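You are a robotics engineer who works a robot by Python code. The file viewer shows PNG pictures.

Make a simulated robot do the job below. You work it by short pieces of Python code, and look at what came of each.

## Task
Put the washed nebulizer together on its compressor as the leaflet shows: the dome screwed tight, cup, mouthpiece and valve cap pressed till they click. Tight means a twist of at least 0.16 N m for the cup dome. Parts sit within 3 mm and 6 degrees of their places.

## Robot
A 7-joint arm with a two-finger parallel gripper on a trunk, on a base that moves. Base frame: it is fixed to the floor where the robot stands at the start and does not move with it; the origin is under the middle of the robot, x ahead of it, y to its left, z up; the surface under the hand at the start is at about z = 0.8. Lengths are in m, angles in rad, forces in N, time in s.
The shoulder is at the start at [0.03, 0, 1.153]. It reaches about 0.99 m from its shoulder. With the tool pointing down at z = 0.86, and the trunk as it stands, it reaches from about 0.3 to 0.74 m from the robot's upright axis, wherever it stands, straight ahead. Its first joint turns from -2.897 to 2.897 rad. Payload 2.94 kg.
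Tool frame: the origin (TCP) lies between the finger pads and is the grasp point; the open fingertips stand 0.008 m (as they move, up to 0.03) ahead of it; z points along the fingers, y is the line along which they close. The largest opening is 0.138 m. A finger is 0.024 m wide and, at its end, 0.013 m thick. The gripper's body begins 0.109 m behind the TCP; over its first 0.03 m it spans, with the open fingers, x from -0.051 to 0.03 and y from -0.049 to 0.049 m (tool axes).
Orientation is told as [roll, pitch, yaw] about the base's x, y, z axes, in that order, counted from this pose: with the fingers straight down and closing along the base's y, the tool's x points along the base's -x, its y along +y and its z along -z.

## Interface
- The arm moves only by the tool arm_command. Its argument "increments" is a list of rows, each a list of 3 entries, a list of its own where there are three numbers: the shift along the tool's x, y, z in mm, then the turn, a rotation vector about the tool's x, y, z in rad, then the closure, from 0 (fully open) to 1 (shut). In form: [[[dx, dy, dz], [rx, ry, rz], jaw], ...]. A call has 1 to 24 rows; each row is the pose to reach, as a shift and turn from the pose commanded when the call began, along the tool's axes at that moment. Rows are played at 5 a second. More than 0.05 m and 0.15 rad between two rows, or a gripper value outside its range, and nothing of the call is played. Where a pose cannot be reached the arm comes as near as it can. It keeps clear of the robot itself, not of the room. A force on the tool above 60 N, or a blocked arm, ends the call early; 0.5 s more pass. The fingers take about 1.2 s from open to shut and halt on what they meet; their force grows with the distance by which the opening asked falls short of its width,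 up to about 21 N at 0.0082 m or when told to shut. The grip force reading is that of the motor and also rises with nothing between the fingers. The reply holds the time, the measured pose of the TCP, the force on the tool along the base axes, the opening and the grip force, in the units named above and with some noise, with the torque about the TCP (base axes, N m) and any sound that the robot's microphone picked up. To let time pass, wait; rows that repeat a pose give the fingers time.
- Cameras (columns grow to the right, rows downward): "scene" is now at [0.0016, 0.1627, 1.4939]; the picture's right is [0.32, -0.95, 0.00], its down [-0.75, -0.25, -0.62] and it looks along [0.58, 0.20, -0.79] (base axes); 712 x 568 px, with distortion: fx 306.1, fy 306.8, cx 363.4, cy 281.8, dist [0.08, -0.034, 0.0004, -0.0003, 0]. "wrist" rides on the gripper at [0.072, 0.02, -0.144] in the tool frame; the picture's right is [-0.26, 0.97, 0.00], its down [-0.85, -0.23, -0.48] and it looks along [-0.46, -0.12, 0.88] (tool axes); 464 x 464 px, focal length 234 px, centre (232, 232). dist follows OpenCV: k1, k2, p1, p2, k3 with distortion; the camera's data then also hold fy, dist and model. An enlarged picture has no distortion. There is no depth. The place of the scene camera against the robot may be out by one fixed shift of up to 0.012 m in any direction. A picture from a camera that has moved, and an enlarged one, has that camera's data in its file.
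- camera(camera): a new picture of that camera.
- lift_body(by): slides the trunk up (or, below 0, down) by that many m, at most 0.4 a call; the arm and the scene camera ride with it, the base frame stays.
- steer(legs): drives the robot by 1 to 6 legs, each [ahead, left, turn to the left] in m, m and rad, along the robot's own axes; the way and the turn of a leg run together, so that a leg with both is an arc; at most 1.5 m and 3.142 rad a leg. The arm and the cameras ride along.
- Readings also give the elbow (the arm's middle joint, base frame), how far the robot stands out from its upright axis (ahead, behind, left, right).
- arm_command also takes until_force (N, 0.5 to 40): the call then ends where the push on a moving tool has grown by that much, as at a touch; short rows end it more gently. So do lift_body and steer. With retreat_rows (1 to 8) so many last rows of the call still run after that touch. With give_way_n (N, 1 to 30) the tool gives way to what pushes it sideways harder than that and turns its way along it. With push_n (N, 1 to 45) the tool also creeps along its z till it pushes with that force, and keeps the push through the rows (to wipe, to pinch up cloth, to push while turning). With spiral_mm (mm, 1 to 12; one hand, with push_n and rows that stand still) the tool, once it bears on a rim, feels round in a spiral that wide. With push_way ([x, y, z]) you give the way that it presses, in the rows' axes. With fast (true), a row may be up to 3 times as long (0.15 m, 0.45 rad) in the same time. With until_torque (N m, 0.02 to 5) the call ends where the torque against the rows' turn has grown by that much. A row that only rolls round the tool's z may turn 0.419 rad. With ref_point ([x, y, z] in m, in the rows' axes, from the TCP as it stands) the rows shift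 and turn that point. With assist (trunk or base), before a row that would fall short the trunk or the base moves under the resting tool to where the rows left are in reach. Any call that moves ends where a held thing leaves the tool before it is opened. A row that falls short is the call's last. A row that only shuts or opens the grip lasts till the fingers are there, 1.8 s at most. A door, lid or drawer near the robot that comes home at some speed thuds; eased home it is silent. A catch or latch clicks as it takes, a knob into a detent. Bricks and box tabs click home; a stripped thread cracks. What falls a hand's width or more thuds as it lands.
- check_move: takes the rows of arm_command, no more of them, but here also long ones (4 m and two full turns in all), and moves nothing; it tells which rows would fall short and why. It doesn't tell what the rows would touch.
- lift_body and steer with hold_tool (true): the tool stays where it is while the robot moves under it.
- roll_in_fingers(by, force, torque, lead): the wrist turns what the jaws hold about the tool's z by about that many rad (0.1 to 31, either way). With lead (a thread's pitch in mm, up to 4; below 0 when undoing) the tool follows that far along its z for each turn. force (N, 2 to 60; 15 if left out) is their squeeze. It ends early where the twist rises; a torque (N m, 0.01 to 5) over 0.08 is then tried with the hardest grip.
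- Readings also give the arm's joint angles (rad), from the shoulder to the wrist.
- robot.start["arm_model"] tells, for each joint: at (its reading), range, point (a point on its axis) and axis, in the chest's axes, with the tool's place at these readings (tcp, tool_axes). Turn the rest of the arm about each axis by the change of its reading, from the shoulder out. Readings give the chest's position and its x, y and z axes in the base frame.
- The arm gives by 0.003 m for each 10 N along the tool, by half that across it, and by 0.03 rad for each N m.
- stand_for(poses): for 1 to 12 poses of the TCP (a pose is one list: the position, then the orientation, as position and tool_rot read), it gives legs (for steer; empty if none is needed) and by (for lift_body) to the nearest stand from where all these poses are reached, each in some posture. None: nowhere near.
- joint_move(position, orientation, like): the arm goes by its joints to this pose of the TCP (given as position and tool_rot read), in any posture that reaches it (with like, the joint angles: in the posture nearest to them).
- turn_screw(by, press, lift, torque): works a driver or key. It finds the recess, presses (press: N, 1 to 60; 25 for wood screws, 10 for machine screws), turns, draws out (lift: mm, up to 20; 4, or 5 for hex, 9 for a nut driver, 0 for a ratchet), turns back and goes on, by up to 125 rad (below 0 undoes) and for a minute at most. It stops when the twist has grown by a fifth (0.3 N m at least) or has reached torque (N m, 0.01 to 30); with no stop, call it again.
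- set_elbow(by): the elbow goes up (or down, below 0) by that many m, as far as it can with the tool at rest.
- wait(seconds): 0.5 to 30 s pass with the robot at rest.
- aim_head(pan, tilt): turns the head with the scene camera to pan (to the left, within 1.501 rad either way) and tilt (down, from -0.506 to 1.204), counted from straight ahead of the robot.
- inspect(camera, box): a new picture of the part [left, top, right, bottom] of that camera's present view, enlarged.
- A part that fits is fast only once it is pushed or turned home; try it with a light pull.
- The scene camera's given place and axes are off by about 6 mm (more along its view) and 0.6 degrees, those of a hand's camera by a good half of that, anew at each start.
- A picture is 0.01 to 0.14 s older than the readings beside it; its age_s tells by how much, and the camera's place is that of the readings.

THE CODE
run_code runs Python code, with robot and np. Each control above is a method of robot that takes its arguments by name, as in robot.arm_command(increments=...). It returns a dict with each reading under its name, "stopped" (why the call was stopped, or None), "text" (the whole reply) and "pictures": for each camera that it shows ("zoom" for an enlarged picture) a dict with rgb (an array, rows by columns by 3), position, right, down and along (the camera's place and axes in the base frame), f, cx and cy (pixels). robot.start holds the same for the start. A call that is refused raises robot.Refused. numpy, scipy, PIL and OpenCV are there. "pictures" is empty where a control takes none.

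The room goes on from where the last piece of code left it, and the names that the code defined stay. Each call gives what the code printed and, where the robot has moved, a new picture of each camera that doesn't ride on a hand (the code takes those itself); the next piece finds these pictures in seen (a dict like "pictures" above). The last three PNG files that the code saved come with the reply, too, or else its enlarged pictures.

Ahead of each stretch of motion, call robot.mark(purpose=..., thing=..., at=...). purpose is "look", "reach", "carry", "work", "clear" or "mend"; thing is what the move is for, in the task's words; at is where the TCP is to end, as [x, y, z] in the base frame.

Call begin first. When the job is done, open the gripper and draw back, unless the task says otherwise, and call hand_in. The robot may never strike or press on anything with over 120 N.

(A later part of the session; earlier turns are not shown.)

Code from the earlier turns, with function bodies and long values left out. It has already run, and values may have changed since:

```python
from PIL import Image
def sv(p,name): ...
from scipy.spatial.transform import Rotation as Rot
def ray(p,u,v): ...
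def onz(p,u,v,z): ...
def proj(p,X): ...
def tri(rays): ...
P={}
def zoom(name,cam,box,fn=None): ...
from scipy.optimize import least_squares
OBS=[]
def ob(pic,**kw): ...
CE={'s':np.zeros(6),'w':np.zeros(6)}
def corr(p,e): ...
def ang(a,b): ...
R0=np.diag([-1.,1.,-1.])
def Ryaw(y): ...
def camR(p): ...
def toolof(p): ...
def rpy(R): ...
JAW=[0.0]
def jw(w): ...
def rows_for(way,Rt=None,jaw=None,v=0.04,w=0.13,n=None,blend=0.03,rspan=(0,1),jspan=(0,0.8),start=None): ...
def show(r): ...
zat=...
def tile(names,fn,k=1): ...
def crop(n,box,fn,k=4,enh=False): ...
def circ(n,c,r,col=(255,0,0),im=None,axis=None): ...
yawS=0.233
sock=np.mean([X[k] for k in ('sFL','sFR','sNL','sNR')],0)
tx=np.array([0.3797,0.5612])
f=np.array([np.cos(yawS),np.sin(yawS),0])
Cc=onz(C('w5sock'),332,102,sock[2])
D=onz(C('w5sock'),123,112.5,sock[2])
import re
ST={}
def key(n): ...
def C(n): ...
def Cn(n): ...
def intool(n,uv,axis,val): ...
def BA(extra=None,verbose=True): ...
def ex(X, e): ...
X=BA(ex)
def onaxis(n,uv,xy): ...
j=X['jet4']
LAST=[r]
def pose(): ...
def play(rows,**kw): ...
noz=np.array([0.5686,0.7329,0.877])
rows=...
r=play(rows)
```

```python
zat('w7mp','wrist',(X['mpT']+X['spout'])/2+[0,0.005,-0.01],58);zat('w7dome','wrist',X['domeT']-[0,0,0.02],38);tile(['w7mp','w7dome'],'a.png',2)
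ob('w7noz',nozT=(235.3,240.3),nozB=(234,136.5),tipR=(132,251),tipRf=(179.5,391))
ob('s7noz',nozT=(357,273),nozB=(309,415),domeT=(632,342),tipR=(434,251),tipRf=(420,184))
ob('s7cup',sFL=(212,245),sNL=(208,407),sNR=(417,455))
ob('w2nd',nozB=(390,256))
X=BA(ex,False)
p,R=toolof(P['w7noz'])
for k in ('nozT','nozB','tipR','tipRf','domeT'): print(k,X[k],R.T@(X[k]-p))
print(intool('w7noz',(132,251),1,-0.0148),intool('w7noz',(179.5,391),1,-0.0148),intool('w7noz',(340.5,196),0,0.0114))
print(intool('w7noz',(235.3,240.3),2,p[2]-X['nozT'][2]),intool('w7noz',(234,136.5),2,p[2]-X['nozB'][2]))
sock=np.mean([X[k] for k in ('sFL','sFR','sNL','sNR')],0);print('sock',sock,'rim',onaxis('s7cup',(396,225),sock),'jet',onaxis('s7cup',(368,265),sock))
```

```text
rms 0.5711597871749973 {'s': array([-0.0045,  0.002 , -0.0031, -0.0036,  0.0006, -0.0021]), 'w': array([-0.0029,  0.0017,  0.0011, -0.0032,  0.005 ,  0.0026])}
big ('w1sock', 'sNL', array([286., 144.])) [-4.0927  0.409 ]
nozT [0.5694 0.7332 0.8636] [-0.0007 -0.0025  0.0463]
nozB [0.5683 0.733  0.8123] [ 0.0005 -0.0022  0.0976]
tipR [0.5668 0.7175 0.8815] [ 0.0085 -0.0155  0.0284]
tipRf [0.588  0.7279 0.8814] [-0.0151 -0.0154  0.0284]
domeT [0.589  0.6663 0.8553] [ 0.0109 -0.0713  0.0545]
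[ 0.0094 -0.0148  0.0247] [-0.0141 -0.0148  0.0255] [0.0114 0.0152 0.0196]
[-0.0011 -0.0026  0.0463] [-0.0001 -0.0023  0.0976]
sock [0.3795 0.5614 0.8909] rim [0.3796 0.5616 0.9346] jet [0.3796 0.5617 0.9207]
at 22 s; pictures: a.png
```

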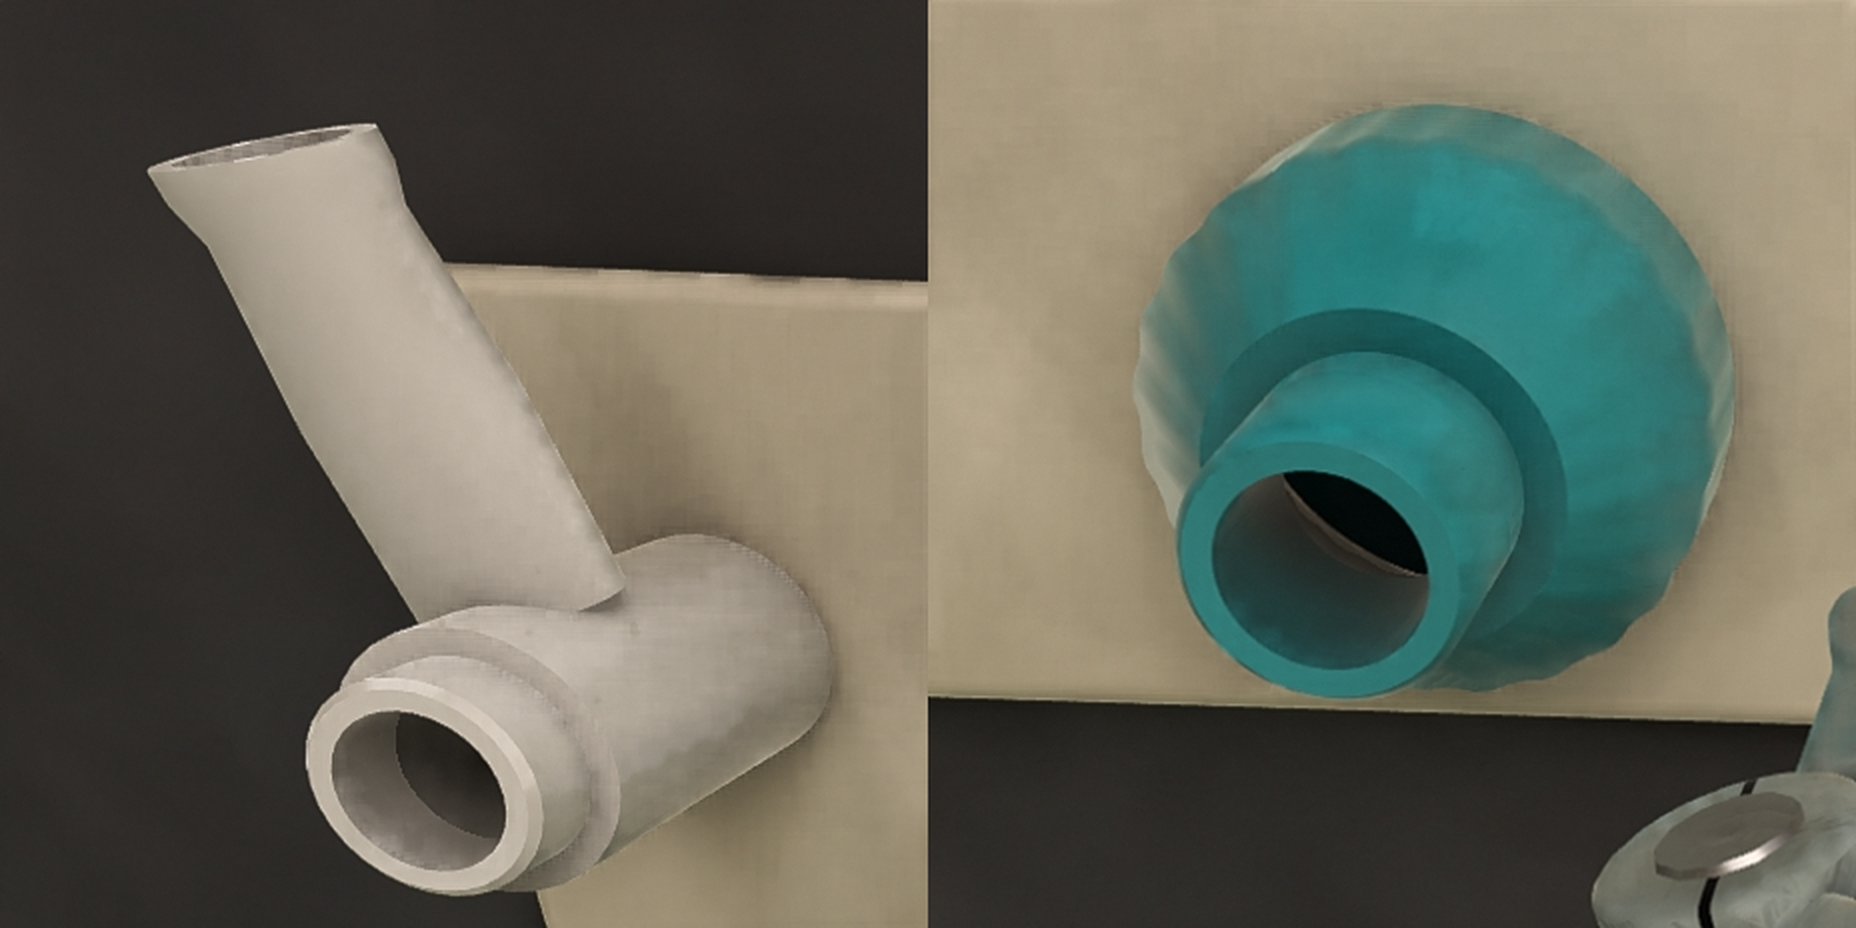

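```python
ob('w7mp',mpT=(209.5,395.5),spout=(131.5,74.3));ob('w7dome',domeT=(196,284.5))
p,R=pose();g=p+R@[0.0,-0.0026,0.0328];print(g)
robot.mark(purpose='reach',thing='nebulizer nozzle',at=g.tolist())
rows=rows_for([g+[0,0,0.016],g],Ryaw(0.452),v=0.016)
rows.append([rows[-1][0],rows[-1][1],1.0])
r=play(rows)
zat('w8noz','wrist',noz-[0,0,0.03],38,'a.png')
zat('s8noz','scene',noz-[0,0,0.025],25,'b.png')
```

```text
[0.5688 0.733  0.8767]
time: 24.3 | position: [0.5683, 0.7338, 0.8753] | tool_rot: [0.001, -0.001, 0.453] | ft_force: [0.5, 0.4, 0.5] | moment: [0.0, 0.03, 0.03] | width: 0.012 | finger_force: 21.5 | joint angles: [-0.138, 1.093, 0.066, 0.991, -0.066, 1.059, -0.068] | joints allow a turn about the tool's z of: [3.491, -3.316] | chest position: [-0.0775, 0.4998, 1.1528] | stopped: None
  pose [0.5689 0.7326 0.8753] [ 0.0011 -0.0011  0.4527]
at 24 s; pictures: scene, a.png, b.png
```

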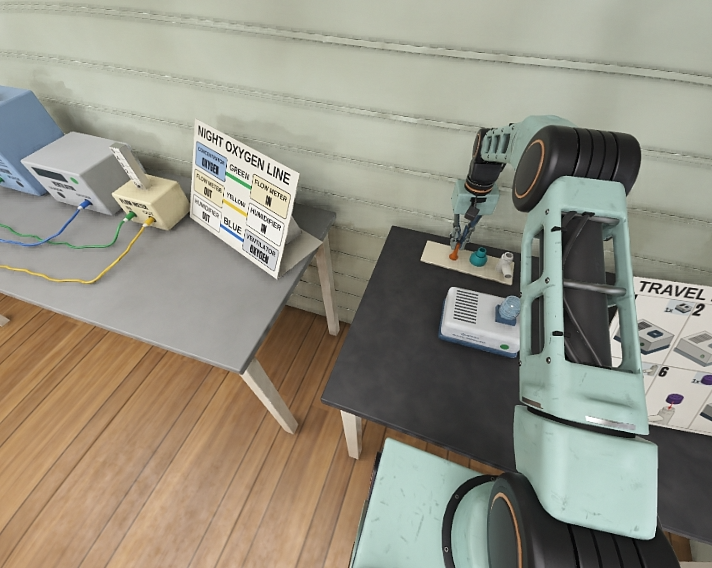

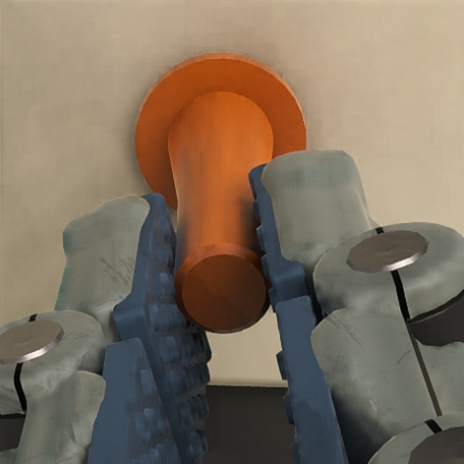

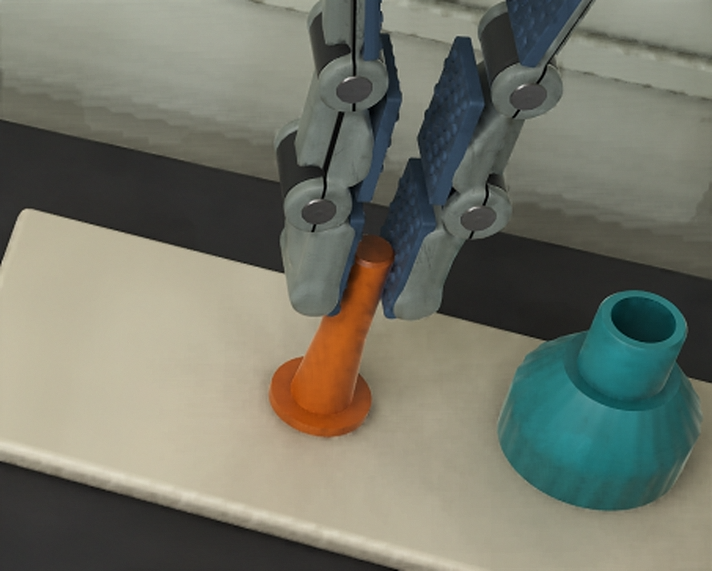

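```python
robot.mark(purpose='carry',thing='nebulizer nozzle',at=[sock[0],sock[1],0.962])
p,R=pose()
rows=rows_for([[p[0],p[1],0.985],[sock[0]+0.004,sock[1]+0.004,1.045],[sock[0],sock[1],1.02]],Ryaw(0.452),v=0.035,blend=0.05)
r=play(rows)
zat('w9noz','wrist',sock+[0,0,0.075],42);tile(['w9noz'],'a.png',2)
zat('w9vent','wrist',(X['vNL']+X['vFR'])/2,55,'c.png')
zat('s9noz','scene',sock+[0,0,0.06],35,'b.png')
```

```text
time: 27.3 | position: [0.3784, 0.5609, 1.0214] | tool_rot: [-0.001, -0.002, 0.451] | ft_force: [-0.1, 0.3, 0.0] | moment: [0.04, -0.03, -0.01] | width: 0.012 | finger_force: 20.8 | joint angles: [0.099, 0.295, 0.051, 1.96, -0.017, 0.887, -0.307] | joints allow a turn about the tool's z of: [4.189, -3.665] | chest position: [-0.0773, 0.4999, 1.1528] | stopped: None
  pose [0.3786 0.5608 1.0219] [ 0.0008 -0.0014  0.4521]
at 27 s; pictures: scene, a.png, c.png, b.png
```

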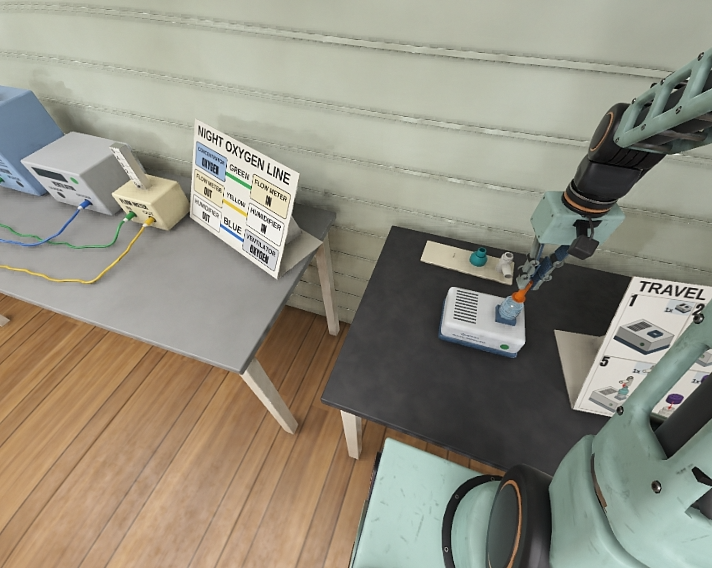

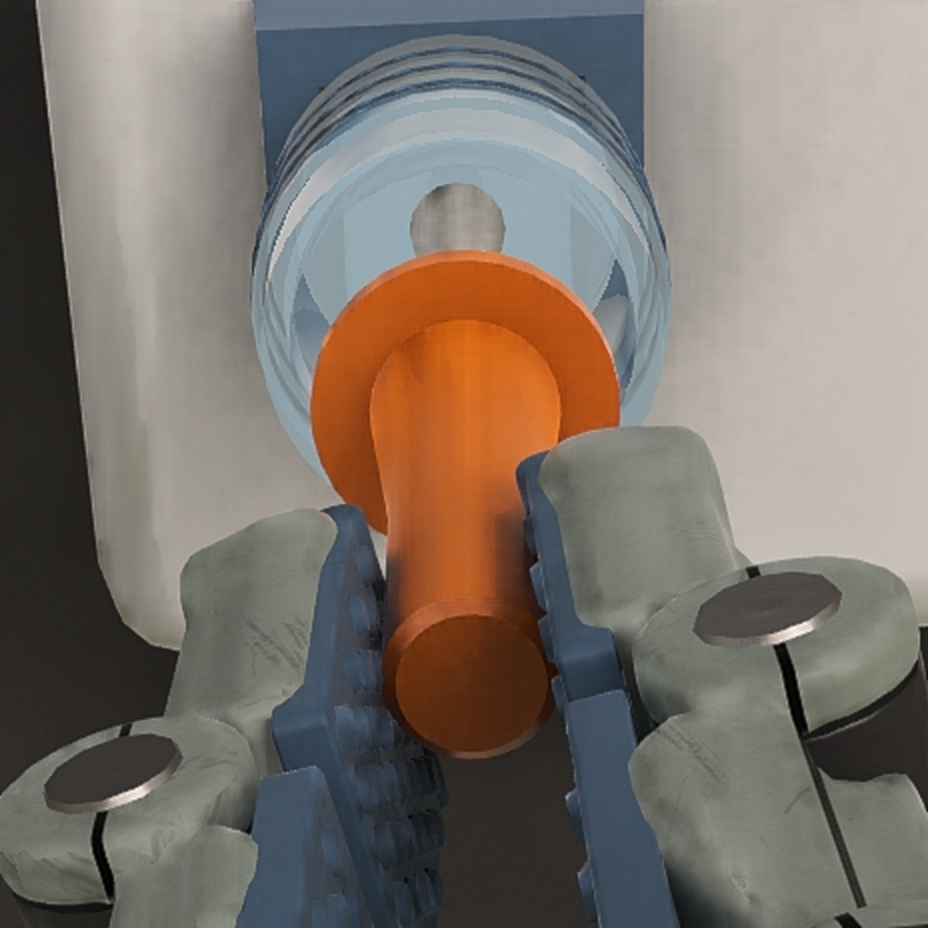

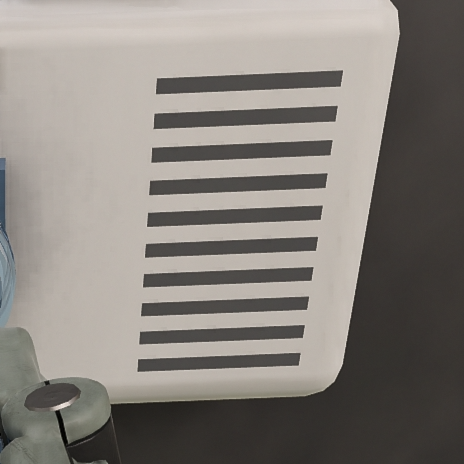

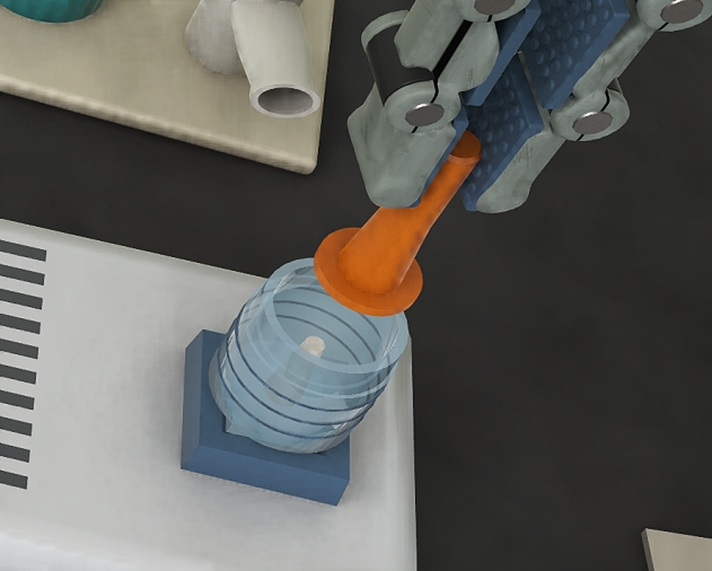

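```python
ob('w9noz',sNR=(128,15.3),sNL=(321.5,7),n9B=(232.8,205),n9T=(235.3,341.3))
ob('w9vent',vNL=(343,70),vNR=(157,78.5),vFL=(298.5,365.5),vFR=(137.5,372))
ob('s9noz',sFL=(203,330),sNL=(200,446),sNR=(349,480),n9B=(369.5,269),n9T=(463,146))
X=BA(ex,False);sock=np.mean([X[k] for k in ('sFL','sFR','sNL','sNR')],0)
print(sock,X['hole'],X['n9B'],X['n9T'],onz(C('w9noz'),228.5,114,0.8967),ST['w9'])
print(onz(C('w9noz'),232.8,205,1.0219-0.063),onz(C('w9noz'),235.3,341.3,1.0219-0.0117))
```

```text
rms 0.5783719426489402 {'s': array([-0.0047,  0.0014, -0.0036, -0.0039,  0.0008, -0.0022]), 'w': array([-0.003 ,  0.0016,  0.0011, -0.0042,  0.0053,  0.003 ])}
big ('w1sock', 'sNL', array([286., 144.])) [-4.0828  0.5114]
big ('w0tc', 'tc', array([ 29., 273.])) [-1.1937  2.6125]
[0.3795 0.5615 0.8915] [0.3792 0.5616 0.8802] [0.3778 0.5612 0.9591] [0.3773 0.5603 1.0133] [0.3795 0.5616 0.8967] [ 0.0001 -0.0004  0.001  -0.0002  0.0002  0.0003]
[0.3778 0.5611 0.9589] [0.3788 0.5607 1.0102]
at 27 s; pictures: none, as the robot has not moved
```

```python
p,R=pose();t2=p[:2]+[0.0015,0.0006]
rows=rows_for([[*t2,1.005],[*t2,0.9605]],Ryaw(0.452),v=0.005,rspan=(0,0.3),blend=0.004)
r=play(rows,until_force=3)
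zat('w10noz','wrist',sock+[0,0,0.035],45);tile(['w10noz'],'a.png',2)
zat('s10noz','scene',sock+[0,0,0.035],28,'b.png')
```

```text
time: 30.8 | position: [0.3808, 0.5621, 0.9638] | tool_rot: [0.002, -0.001, 0.454] | ft_force: [-1.4, 0.6, 0.1] | moment: [0.02, -0.01, 0.03] | width: 0.012 | finger_force: 20.8 | joint angles: [0.094, 0.4, 0.047, 2.005, -0.026, 0.737, -0.3] | joints allow a turn about the tool's z of: [4.189, -3.665] | chest position: [-0.0775, 0.4998, 1.1528] | stopped in row 15: the force on the tool changed by as much as was asked; the commanded pose now lies on the row's line, as far along as the tool got | stopped: stopped in row 15: the force on the tool changed by as much as was asked; the commanded pose now lies on the row's line, as far along as the tool got
  pose [0.3809 0.5612 0.9635] [ 0.0012 -0.0016  0.4529]
at 31 s; pictures: scene, a.png, b.png
```

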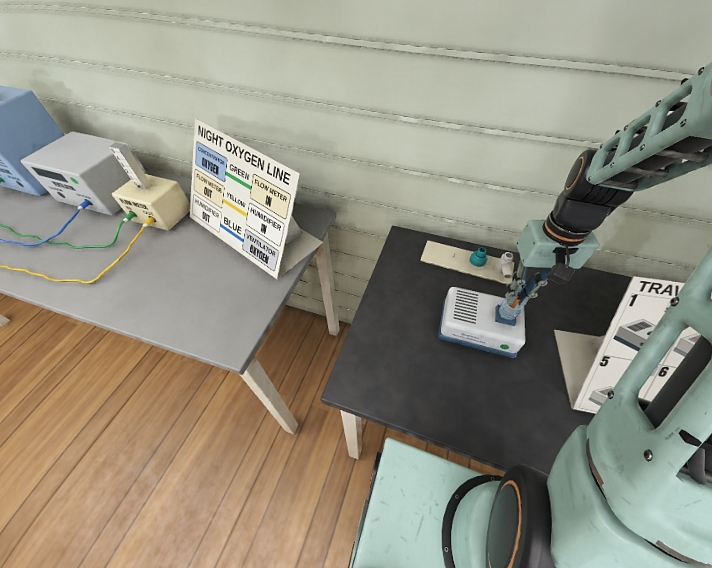

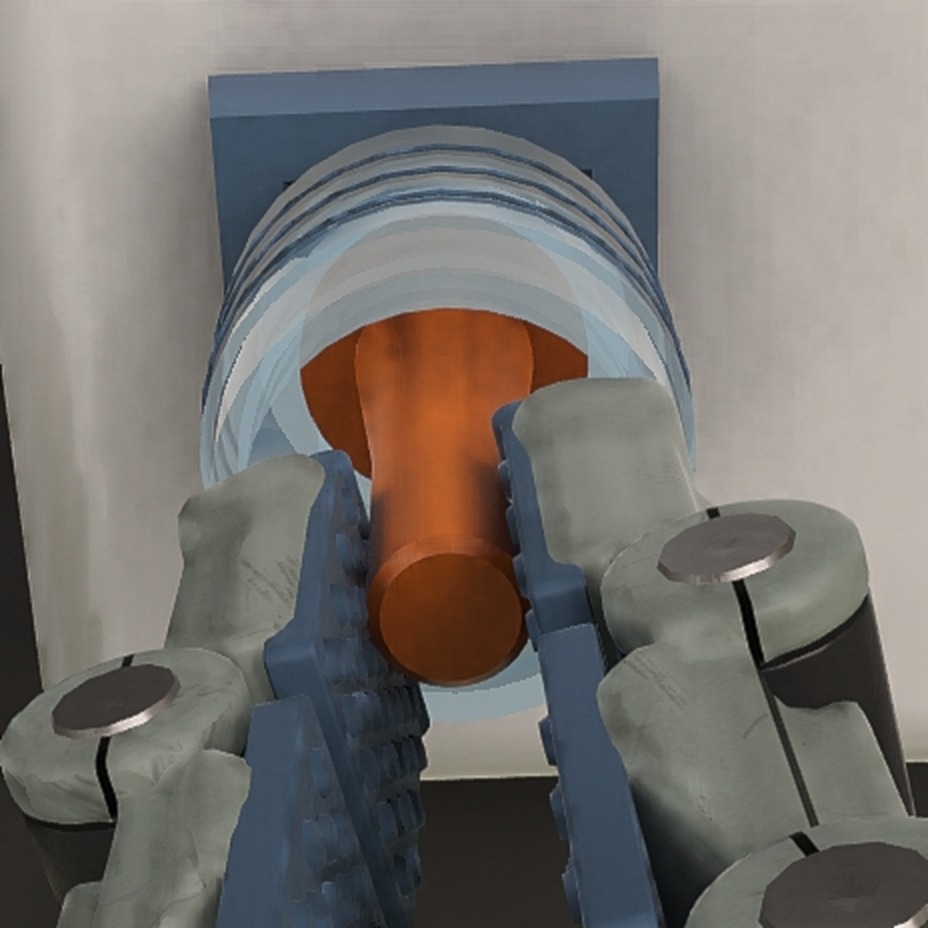

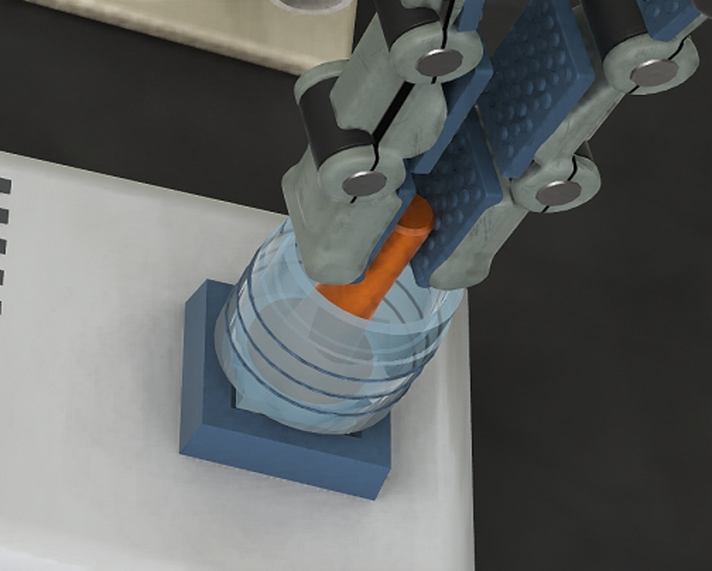

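```python
dome=np.array([X['domeT'][0],X['domeT'][1],0.839]);print(X['domeT'])
p,R=pose()
robot.mark(purpose='clear',thing='nebulizer nozzle',at=[p[0],p[1],p[2]])
r=play([[[0,0,0],[0,0,0],jw(0.024)]])
robot.mark(purpose='reach',thing='cup dome',at=dome.tolist())
rows=rows_for([[p[0],p[1],1.02],[dome[0],dome[1],0.98],[dome[0],dome[1],0.895]],Ryaw(0.6),jw(0.068),rspan=(0.2,0.9),jspan=(0.1,0.7),v=0.038,blend=0.035)
r=play(rows)
zat('w11dome','wrist',dome,70);tile(['w11dome'],'a.png',2)
zat('s11dome','scene',dome+[0,-0.015,0.01],32,'b.png')
zat('s11cup','scene',sock+[0,0,0.03],25,'c.png')
zat('w11mp','wrist',(X['mpT']+X['spout'])/2+[0,0.012,-0.015],56)
```

```text
[0.589  0.6664 0.8558]
time: 31.3 | position: [0.3807, 0.562, 0.9637] | tool_rot: [0.002, -0.001, 0.454] | ft_force: [-0.6, 0.9, -0.3] | mean force: [-0.17, 0.04, 0.28] | moment: [-0.01, 0.03, -0.03] | width: 0.0238 | finger_force: 0.1 | joint angles: [0.094, 0.4, 0.047, 2.005, -0.026, 0.737, -0.3] | joints allow a turn about the tool's z of: [4.189, -3.665] | chest position: [-0.0775, 0.4998, 1.1528] | stopped: None
  pose [0.3809 0.5612 0.9635] [ 0.0012 -0.0015  0.4529]
time: 34.2 | position: [0.5895, 0.6671, 0.8951] | tool_rot: [0.001, 0.004, 0.603] | ft_force: [0.6, -0.3, -0.1] | moment: [0.01, -0.02, -0.02] | width: 0.0676 | finger_force: 0.1 | joint angles: [-0.026, 1.068, 0.08, 0.981, -0.079, 1.098, -0.316] | joints allow a turn about the tool's z of: [3.665, -2.967] | chest position: [-0.0776, 0.4998, 1.1528] | stopped: None
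  pose [0.5895 0.6666 0.8946] [0.0014 0.0041 0.6023]
at 34 s; pictures: scene, a.png, b.png, c.png
```

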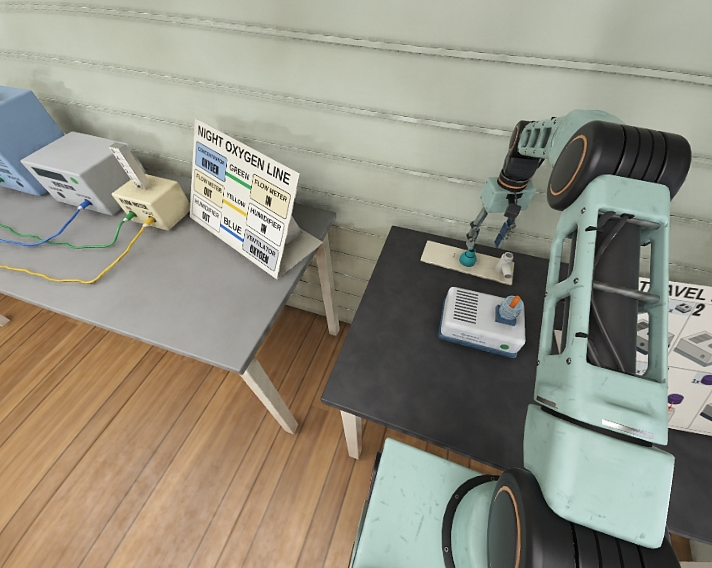

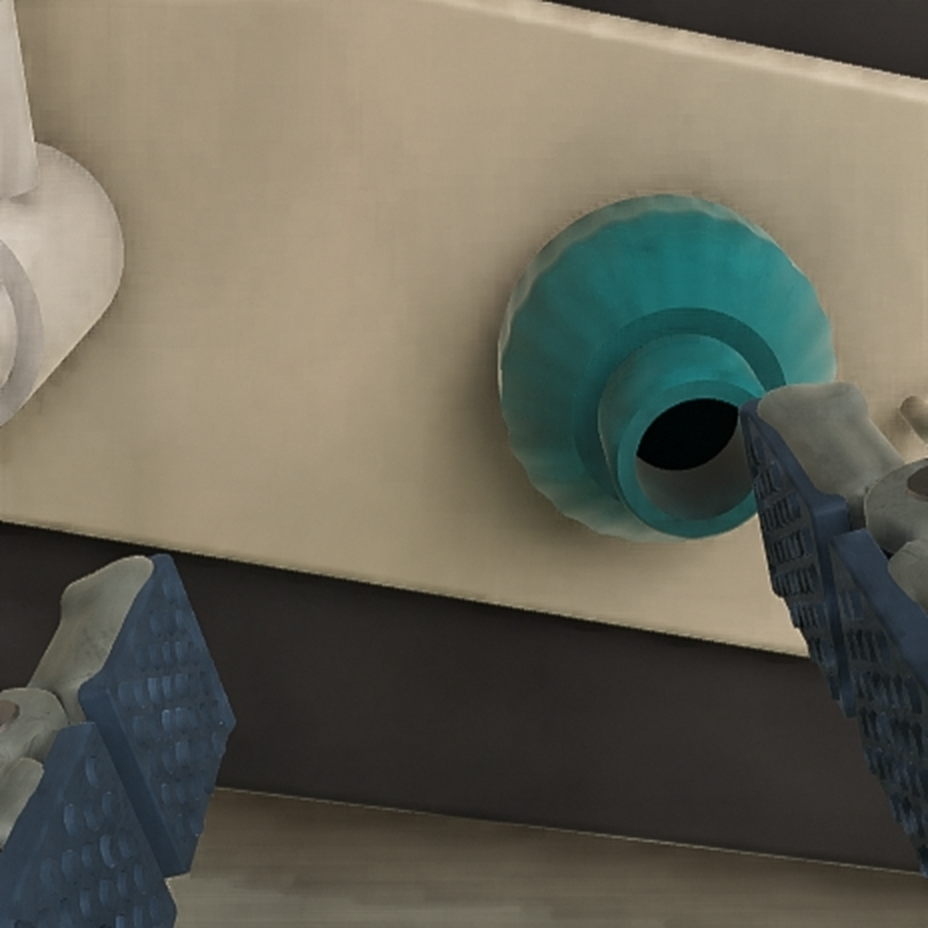

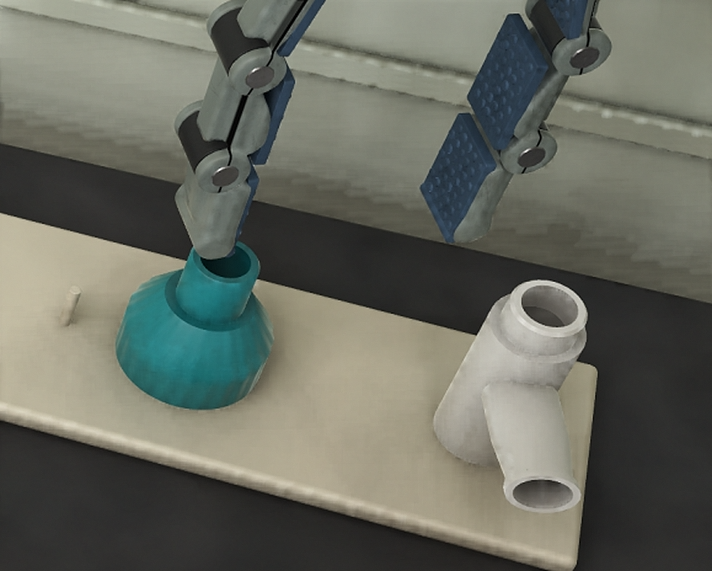

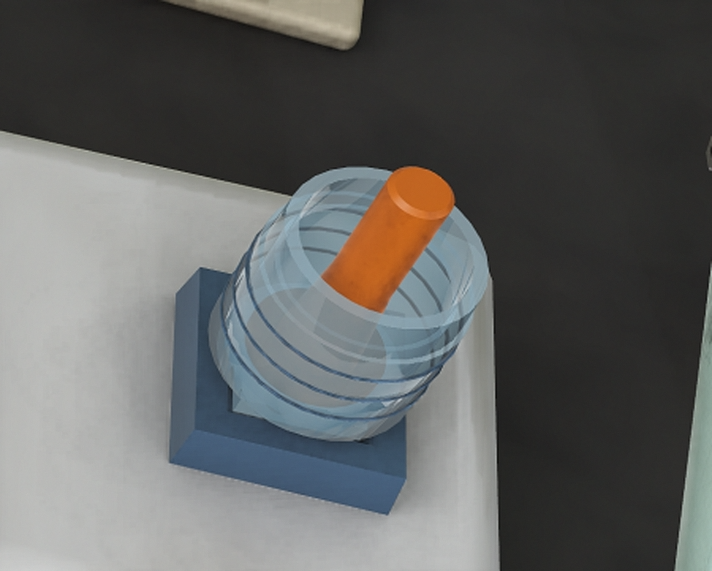

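```python
d1=tri([ray(C('w11dome'),347,229),ray(C('s11dome'),226,262)]);print('dome',d1,onz(C('w11dome'),347,229,0.8558),onz(C('s11dome'),226,262,0.8558))
print('peg',tri([ray(C('w11dome'),455,202),ray(C('s11dome'),75,290)]),onz(C('s11dome'),65,323,0.81))
print('mp',onz(C('s11dome'),548,306,X['mpT'][2]),X['mpT'],onz(C('s11dome'),542,494,X['spout'][2]),X['spout'])
print('noz top',onaxis('s11cup',(420,190),sock),'sock corner',onz(C('s11cup'),201,267,sock[2]),X['sFL'])
print('pads',intool('w11dome',(85,279),1,-0.0338),intool('w11dome',(118,361),1,-0.0338),intool('w11dome',(85,279),0,0.0114),intool('w11dome',(370,204),0,0.0114))
print('pads7',intool('w7noz',(132,251),1,-0.0148),intool('w7noz',(179.5,391),1,-0.0148),intool('w7noz',(132,251),0,0.0114),intool('w7noz',(340.5,196),0,0.0114))
dn=d1[0]
zat('w11d2','wrist',dn-[0,0,0.02],48)
im=circ('w11d2',dn,0.0105);im=circ('w11d2',dn-[0,0,0.017],0.0145,im=im);im=circ('w11d2',dn-[0,0,0.031],0.0245,im=im);im=circ('w11d2',dn-[0,0,0.0455],0.024,(255,255,0),im=im)
Image.fromarray(im).resize((928,928),Image.BICUBIC).save('a.png')
n='s11dome';im=circ(n,dn,0.0105);im=circ(n,dn-[0,0,0.017],0.0145,im=im);im=circ(n,dn-[0,0,0.031],0.0245,im=im);im=circ(n,dn-[0,0,0.0455],0.024,(255,255,0),im=im)
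Image.fromarray(im[200:440,40:320]).resize((1120,960),Image.BICUBIC).save('b.png')
sv(robot.camera(camera='wrist')['pictures']['wrist'],'c.png')
```

```text
dome (array([0.5741, 0.6915, 0.8544]), [np.float64(0.0005799781511457392), np.float64(0.0005799781511459123)]) [0.5735 0.6905 0.8558] [0.5729 0.6919 0.8558]
peg (array([0.5664, 0.7295, 0.8243]), [np.float64(0.004129190593731526), np.float64(0.004129190593731259)]) [0.5677 0.7326 0.81  ]
mp [0.5862 0.5993 0.872 ] [0.5861 0.5989 0.872 ] [0.5308 0.5804 0.8515] [0.5309 0.5804 0.8515]
noz top [0.3797 0.5623 0.9539] sock corner [0.3945 0.5855 0.8915] [0.3943 0.5855 0.8915]
pads [ 0.009  -0.0338  0.0239] [-0.0145 -0.0338  0.0247] [ 0.0114 -0.0319  0.0174] [0.0114 0.0336 0.0184]
pads7 [ 0.0093 -0.0148  0.0248] [-0.0142 -0.0148  0.0255] [ 0.0114 -0.0137  0.019 ] [0.0114 0.0152 0.0194]
at 34 s; pictures: a.png, b.png, c.png
```

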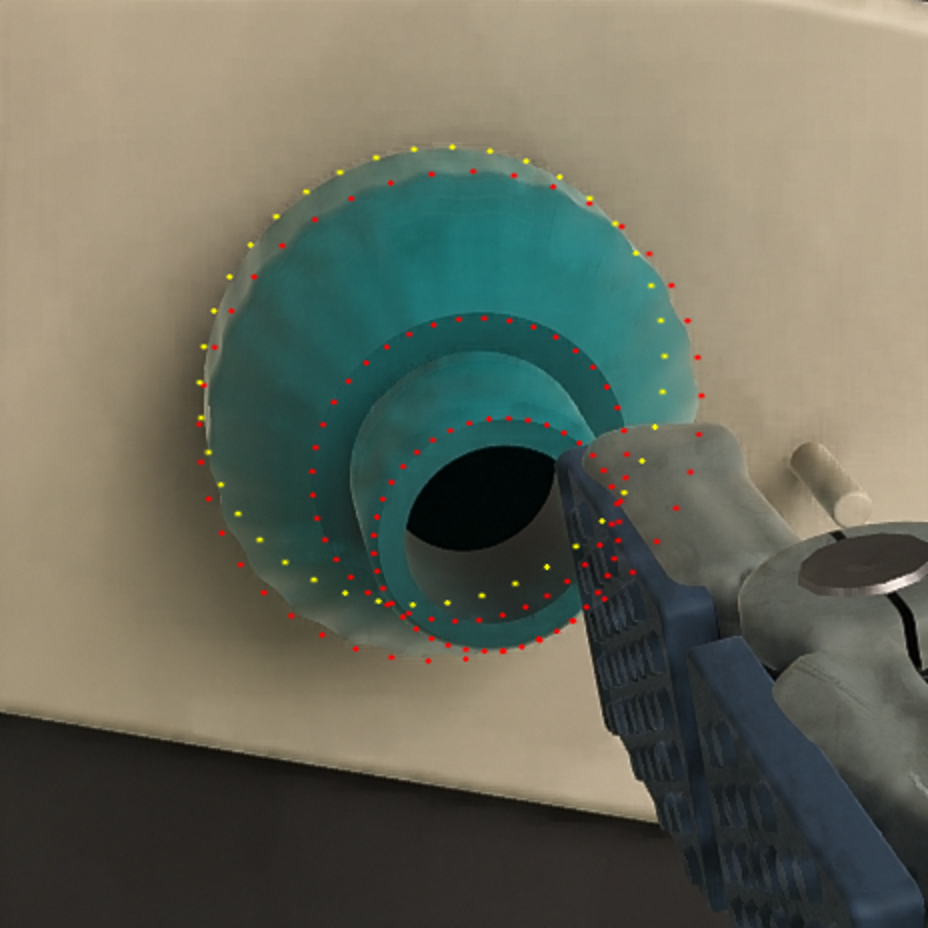

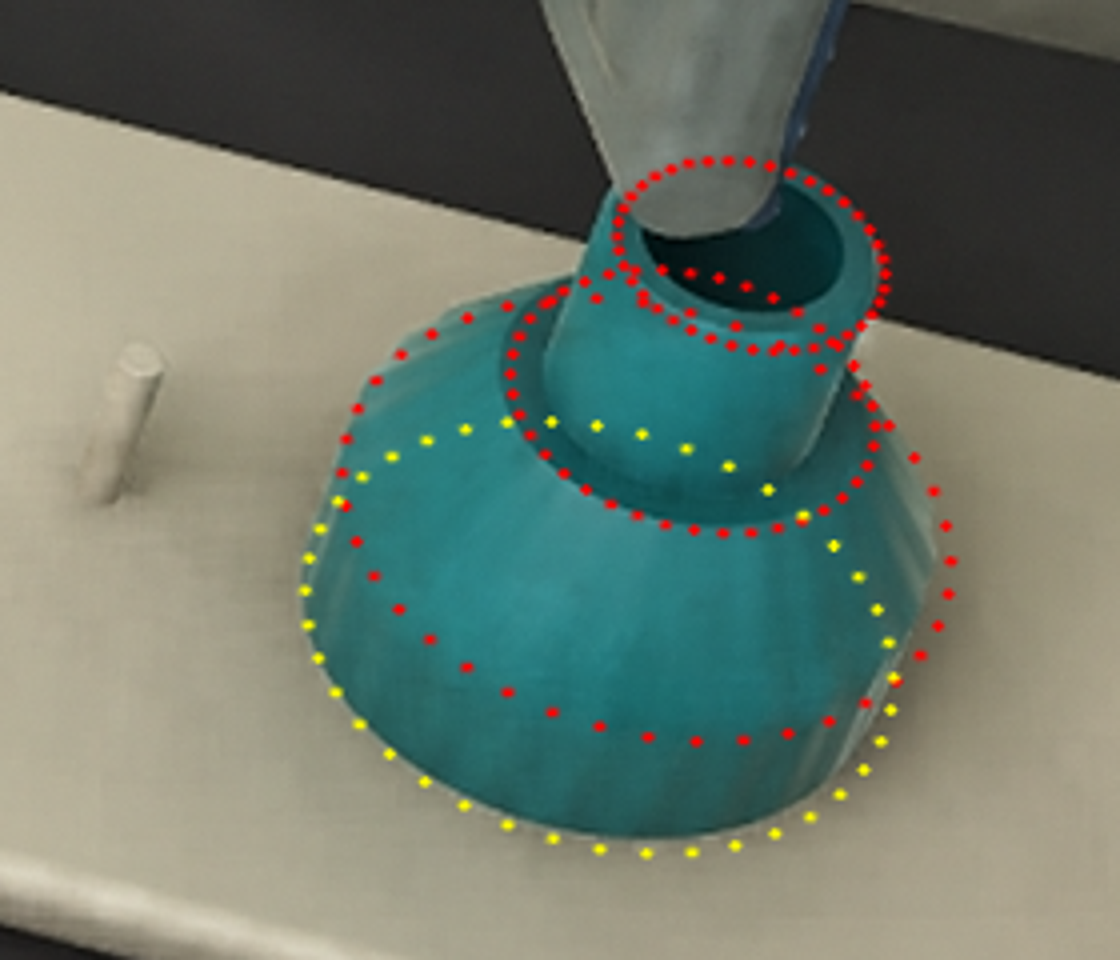

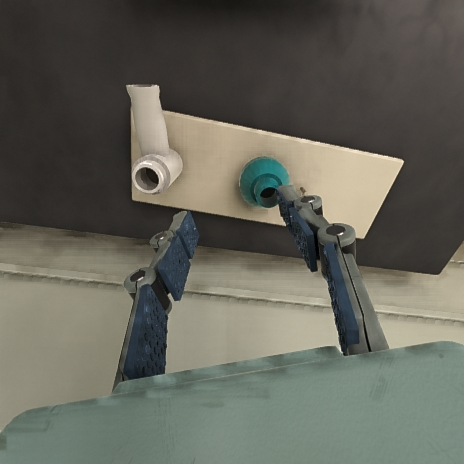

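```python
ob('w11d2',dome2=(249,266.5),peg=(426,254.5));ob('s11dome',dome2=(225.5,261.5),peg=(75,289.5),mpT=(548,306),spout=(542,494),t11=(449,241),t11f=(419,187))
ob('w11dome',t11=(85,279),t11f=(118,361));ob('s11cup',sFL=(201,267))
PADS=[('w11dome',0.0676,(85,279),(118,361),(370,204)),('w7noz',0.0296,(132,251),(179.5,391),(340.5,196)),('w2fing',0.064,(87,164),(113,232),(308,107))]
def ex(X,e):
    out=[]
    def it(n,uv,z):
        p,R=toolof(P[n]);o,d=ray(corr(P[n],e['w']),*uv);o=R.T@(o-p);d=R.T@d;return o+d*(z-o[2])/d[2]
    out.append(it('w4sock',(227,310.5),0.011)[1]/0.0003);out.append(it('w9noz',(235.3,341.3),0.011)[1]/0.0003)
    for n,w,a,b,c in PADS:
        s=[it(n,c,z)[1]-it(n,a,z)[1] for z in (0,0.05)];z=0.05*(w-s[0])/(s[1]-s[0])
        out.append((it(n,a,z)[0]+it(n,b,z)[0])/2/0.0008)
    return np.array(out)
X=BA(ex,False);print(ex(X,CE));sock=np.mean([X[k] for k in ('sFL','sFR','sNL','sNR')],0)
p,R=toolof(P['w11d2'])
for k in ('dome2','peg','t11','t11f','cfL','nozB','mpT'): print(k,X[k],R.T@(X[k]-p))
print(sock,intool('w11d2',(249,266.5),2,p[2]-X['dome2'][2]),ST['w11'])
```

```text
rms 0.5754943521253009 {'s': array([-0.0051,  0.0025, -0.0042, -0.0045,  0.0014, -0.0019]), 'w': array([-0.0034,  0.0001,  0.0004, -0.0036,  0.0047,  0.0034])}
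big ('w1sock', 'sNL', array([286., 144.])) [-4.0935  0.534 ]
big ('w0tc', 'tc', array([ 29., 273.])) [-1.1852  2.5335]
[ 0.3173 -0.3522 -0.4094  0.5395 -0.5529]
dome2 [0.5733 0.6911 0.8537] [-0.001   0.0297  0.0406]
peg [0.5677 0.732  0.8239] [-0.0197  0.0665  0.0703]
t11 [0.6018 0.632  0.8675] [ 0.009  -0.0352  0.0266]
t11f [0.6211 0.646  0.8675] [-0.0148 -0.0346  0.0266]
cfL [0.5385 0.7924 0.8103] [-0.0298  0.1328  0.084 ]
nozB [0.5665 0.732  0.8127] [-0.0188  0.0672  0.0815]
mpT [0.5842 0.598  0.872 ] [ 0.0428 -0.0532  0.0223]
[0.3777 0.5606 0.8915] [-0.      0.0298  0.0405] [ 0.      0.0009 -0.0003 -0.0003  0.0001 -0.    ]
at 34 s; pictures: none, as the robot has not moved
```

```python
p,R=pose();g=p+R@[-0.0003,0.0298,0.0405];g[2]=p[2]-0.0545;print(g)
robot.mark(purpose='reach',thing='cup dome',at=g.tolist())
rows=rows_for([[g[0],g[1],0.88],g],Ryaw(0.72),v=0.018,rspan=(0,0.6),blend=0.012)
r=play(rows)
zat('w12dome','wrist',g-[0,0,0.005],55,'a.png')
def teal_check(n):
    im=P[n]['rgb'].astype(int);m=(im[...,1]>im[...,0]*2)&(abs(im[...,1]-im[...,2])<14)&(im[...,1]>50)
    v,u=np.nonzero(m);return intool(n,(u.mean(),v.mean()),2,0.008)
q=teal_check('w12dome');print(q)
if np.hypot(q[0],q[1])<0.006:
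    r=play([[[0,0,0],[0,0,0],1.0]])
    zat('w13dome','wrist',g-[0,0,0.005],55);tile(['w12dome','w13dome'],'a.png',2)
zat('s13dome','scene',g,28,'b.png')
```

```text
[0.5727 0.6913 0.8401]
time: 35.7 | position: [0.5717, 0.6926, 0.8396] | tool_rot: [0.001, 0.004, 0.717] | ft_force: [-0.6, -0.4, 0.0] | moment: [0.02, -0.02, 0.04] | width: 0.0676 | finger_force: 0.1 | joint angles: [-0.061, 1.124, 0.098, 1.038, -0.106, 0.986, -0.37] | joints allow a turn about the tool's z of: [3.84, -2.967] | chest position: [-0.0774, 0.4998, 1.1528] | stopped: None
  pose [0.5719 0.6924 0.8399] [0.0004 0.0046 0.7165]
[0.008  0.0037 0.008 ]
at 36 s; pictures: scene, a.png, b.png
```

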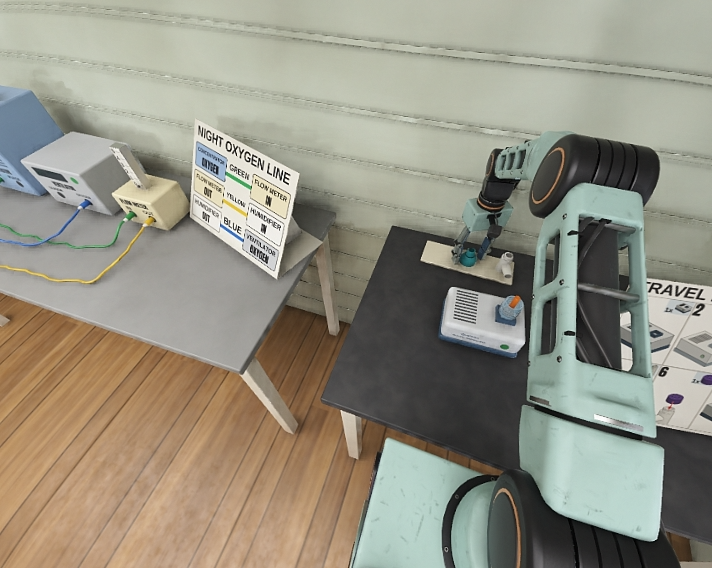

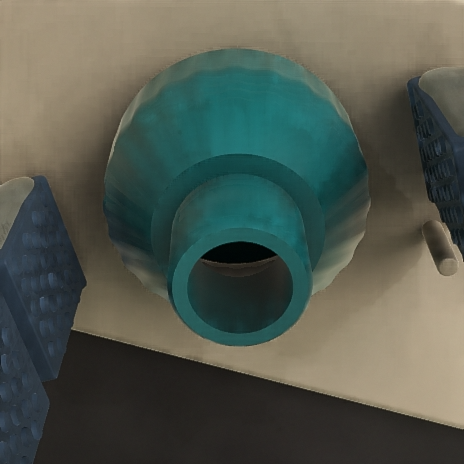

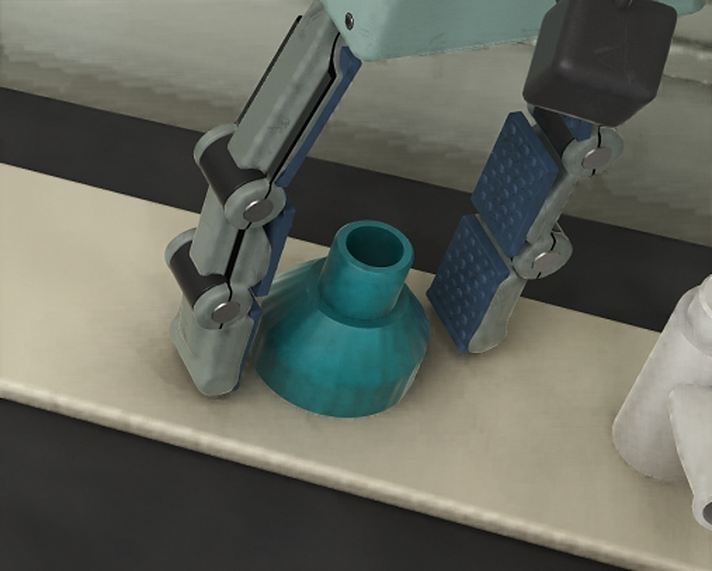

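```python
ob('w12dome',dome2=(240.5,286.5),peg=(448.5,267));ob('s13dome',dome2=(374,246))
X=BA(ex,False);p,R=toolof(P['w12dome']);print(X['dome2'],R.T@(X['dome2']-p),ST['w12'])
q=intool('w12dome',(240.5,286.5),2,-0.0145);print(q,intool('w12dome',(103,207),2,0.0155),intool('w12dome',(370,203),2,0.0155),intool('w12dome',(235,47),2,0.030))
if abs(q[0])<0.001 and abs(q[1])<0.003:
    r=play([[[0,q[1]*1000,0],[0,0,0],1.0]])
    zat('w14dome','wrist',g-[0,0,0.005],55);tile(['w12dome','w14dome'],'a.png',2)
    zat('s14dome','scene',g,28,'b.png')
```

```text
rms 0.5681248419500284 {'s': array([-0.005 ,  0.0025, -0.0042, -0.0046,  0.0012, -0.0018]), 'w': array([-0.0034,  0.0002,  0.0004, -0.0033,  0.005 ,  0.0035])}
big ('w1sock', 'sNL', array([286., 144.])) [-4.0978  0.5245]
big ('w0tc', 'tc', array([ 29., 273.])) [-1.1835  2.5074]
[0.5726 0.6912 0.8542] [ 0.0002 -0.001  -0.014 ] [-0.0009  0.0002  0.0001 -0.     -0.0002  0.    ]
[ 0.0005 -0.     -0.0145] [ 0.006  -0.0233  0.0155] [-0.0059  0.0228  0.0155] [0.0237 0.006  0.03  ]
time: 37.2 | position: [0.5731, 0.6911, 0.8412] | tool_rot: [0.001, 0.004, 0.717] | ft_force: [-0.4, -1.1, -0.7] | mean force: [-0.05, -0.07, -0.07] | moment: [0.0, -0.07, 0.0] | width: 0.0469 | finger_force: 20.4 | joint angles: [-0.061, 1.124, 0.098, 1.04, -0.106, 0.986, -0.37] | joints allow a turn about the tool's z of: [3.84, -2.967] | chest position: [-0.0775, 0.4998, 1.1528] | stopped: None
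  pose [0.5726 0.6916 0.841 ] [0.0002 0.0041 0.7164]
at 37 s; pictures: scene, a.png, b.png
```

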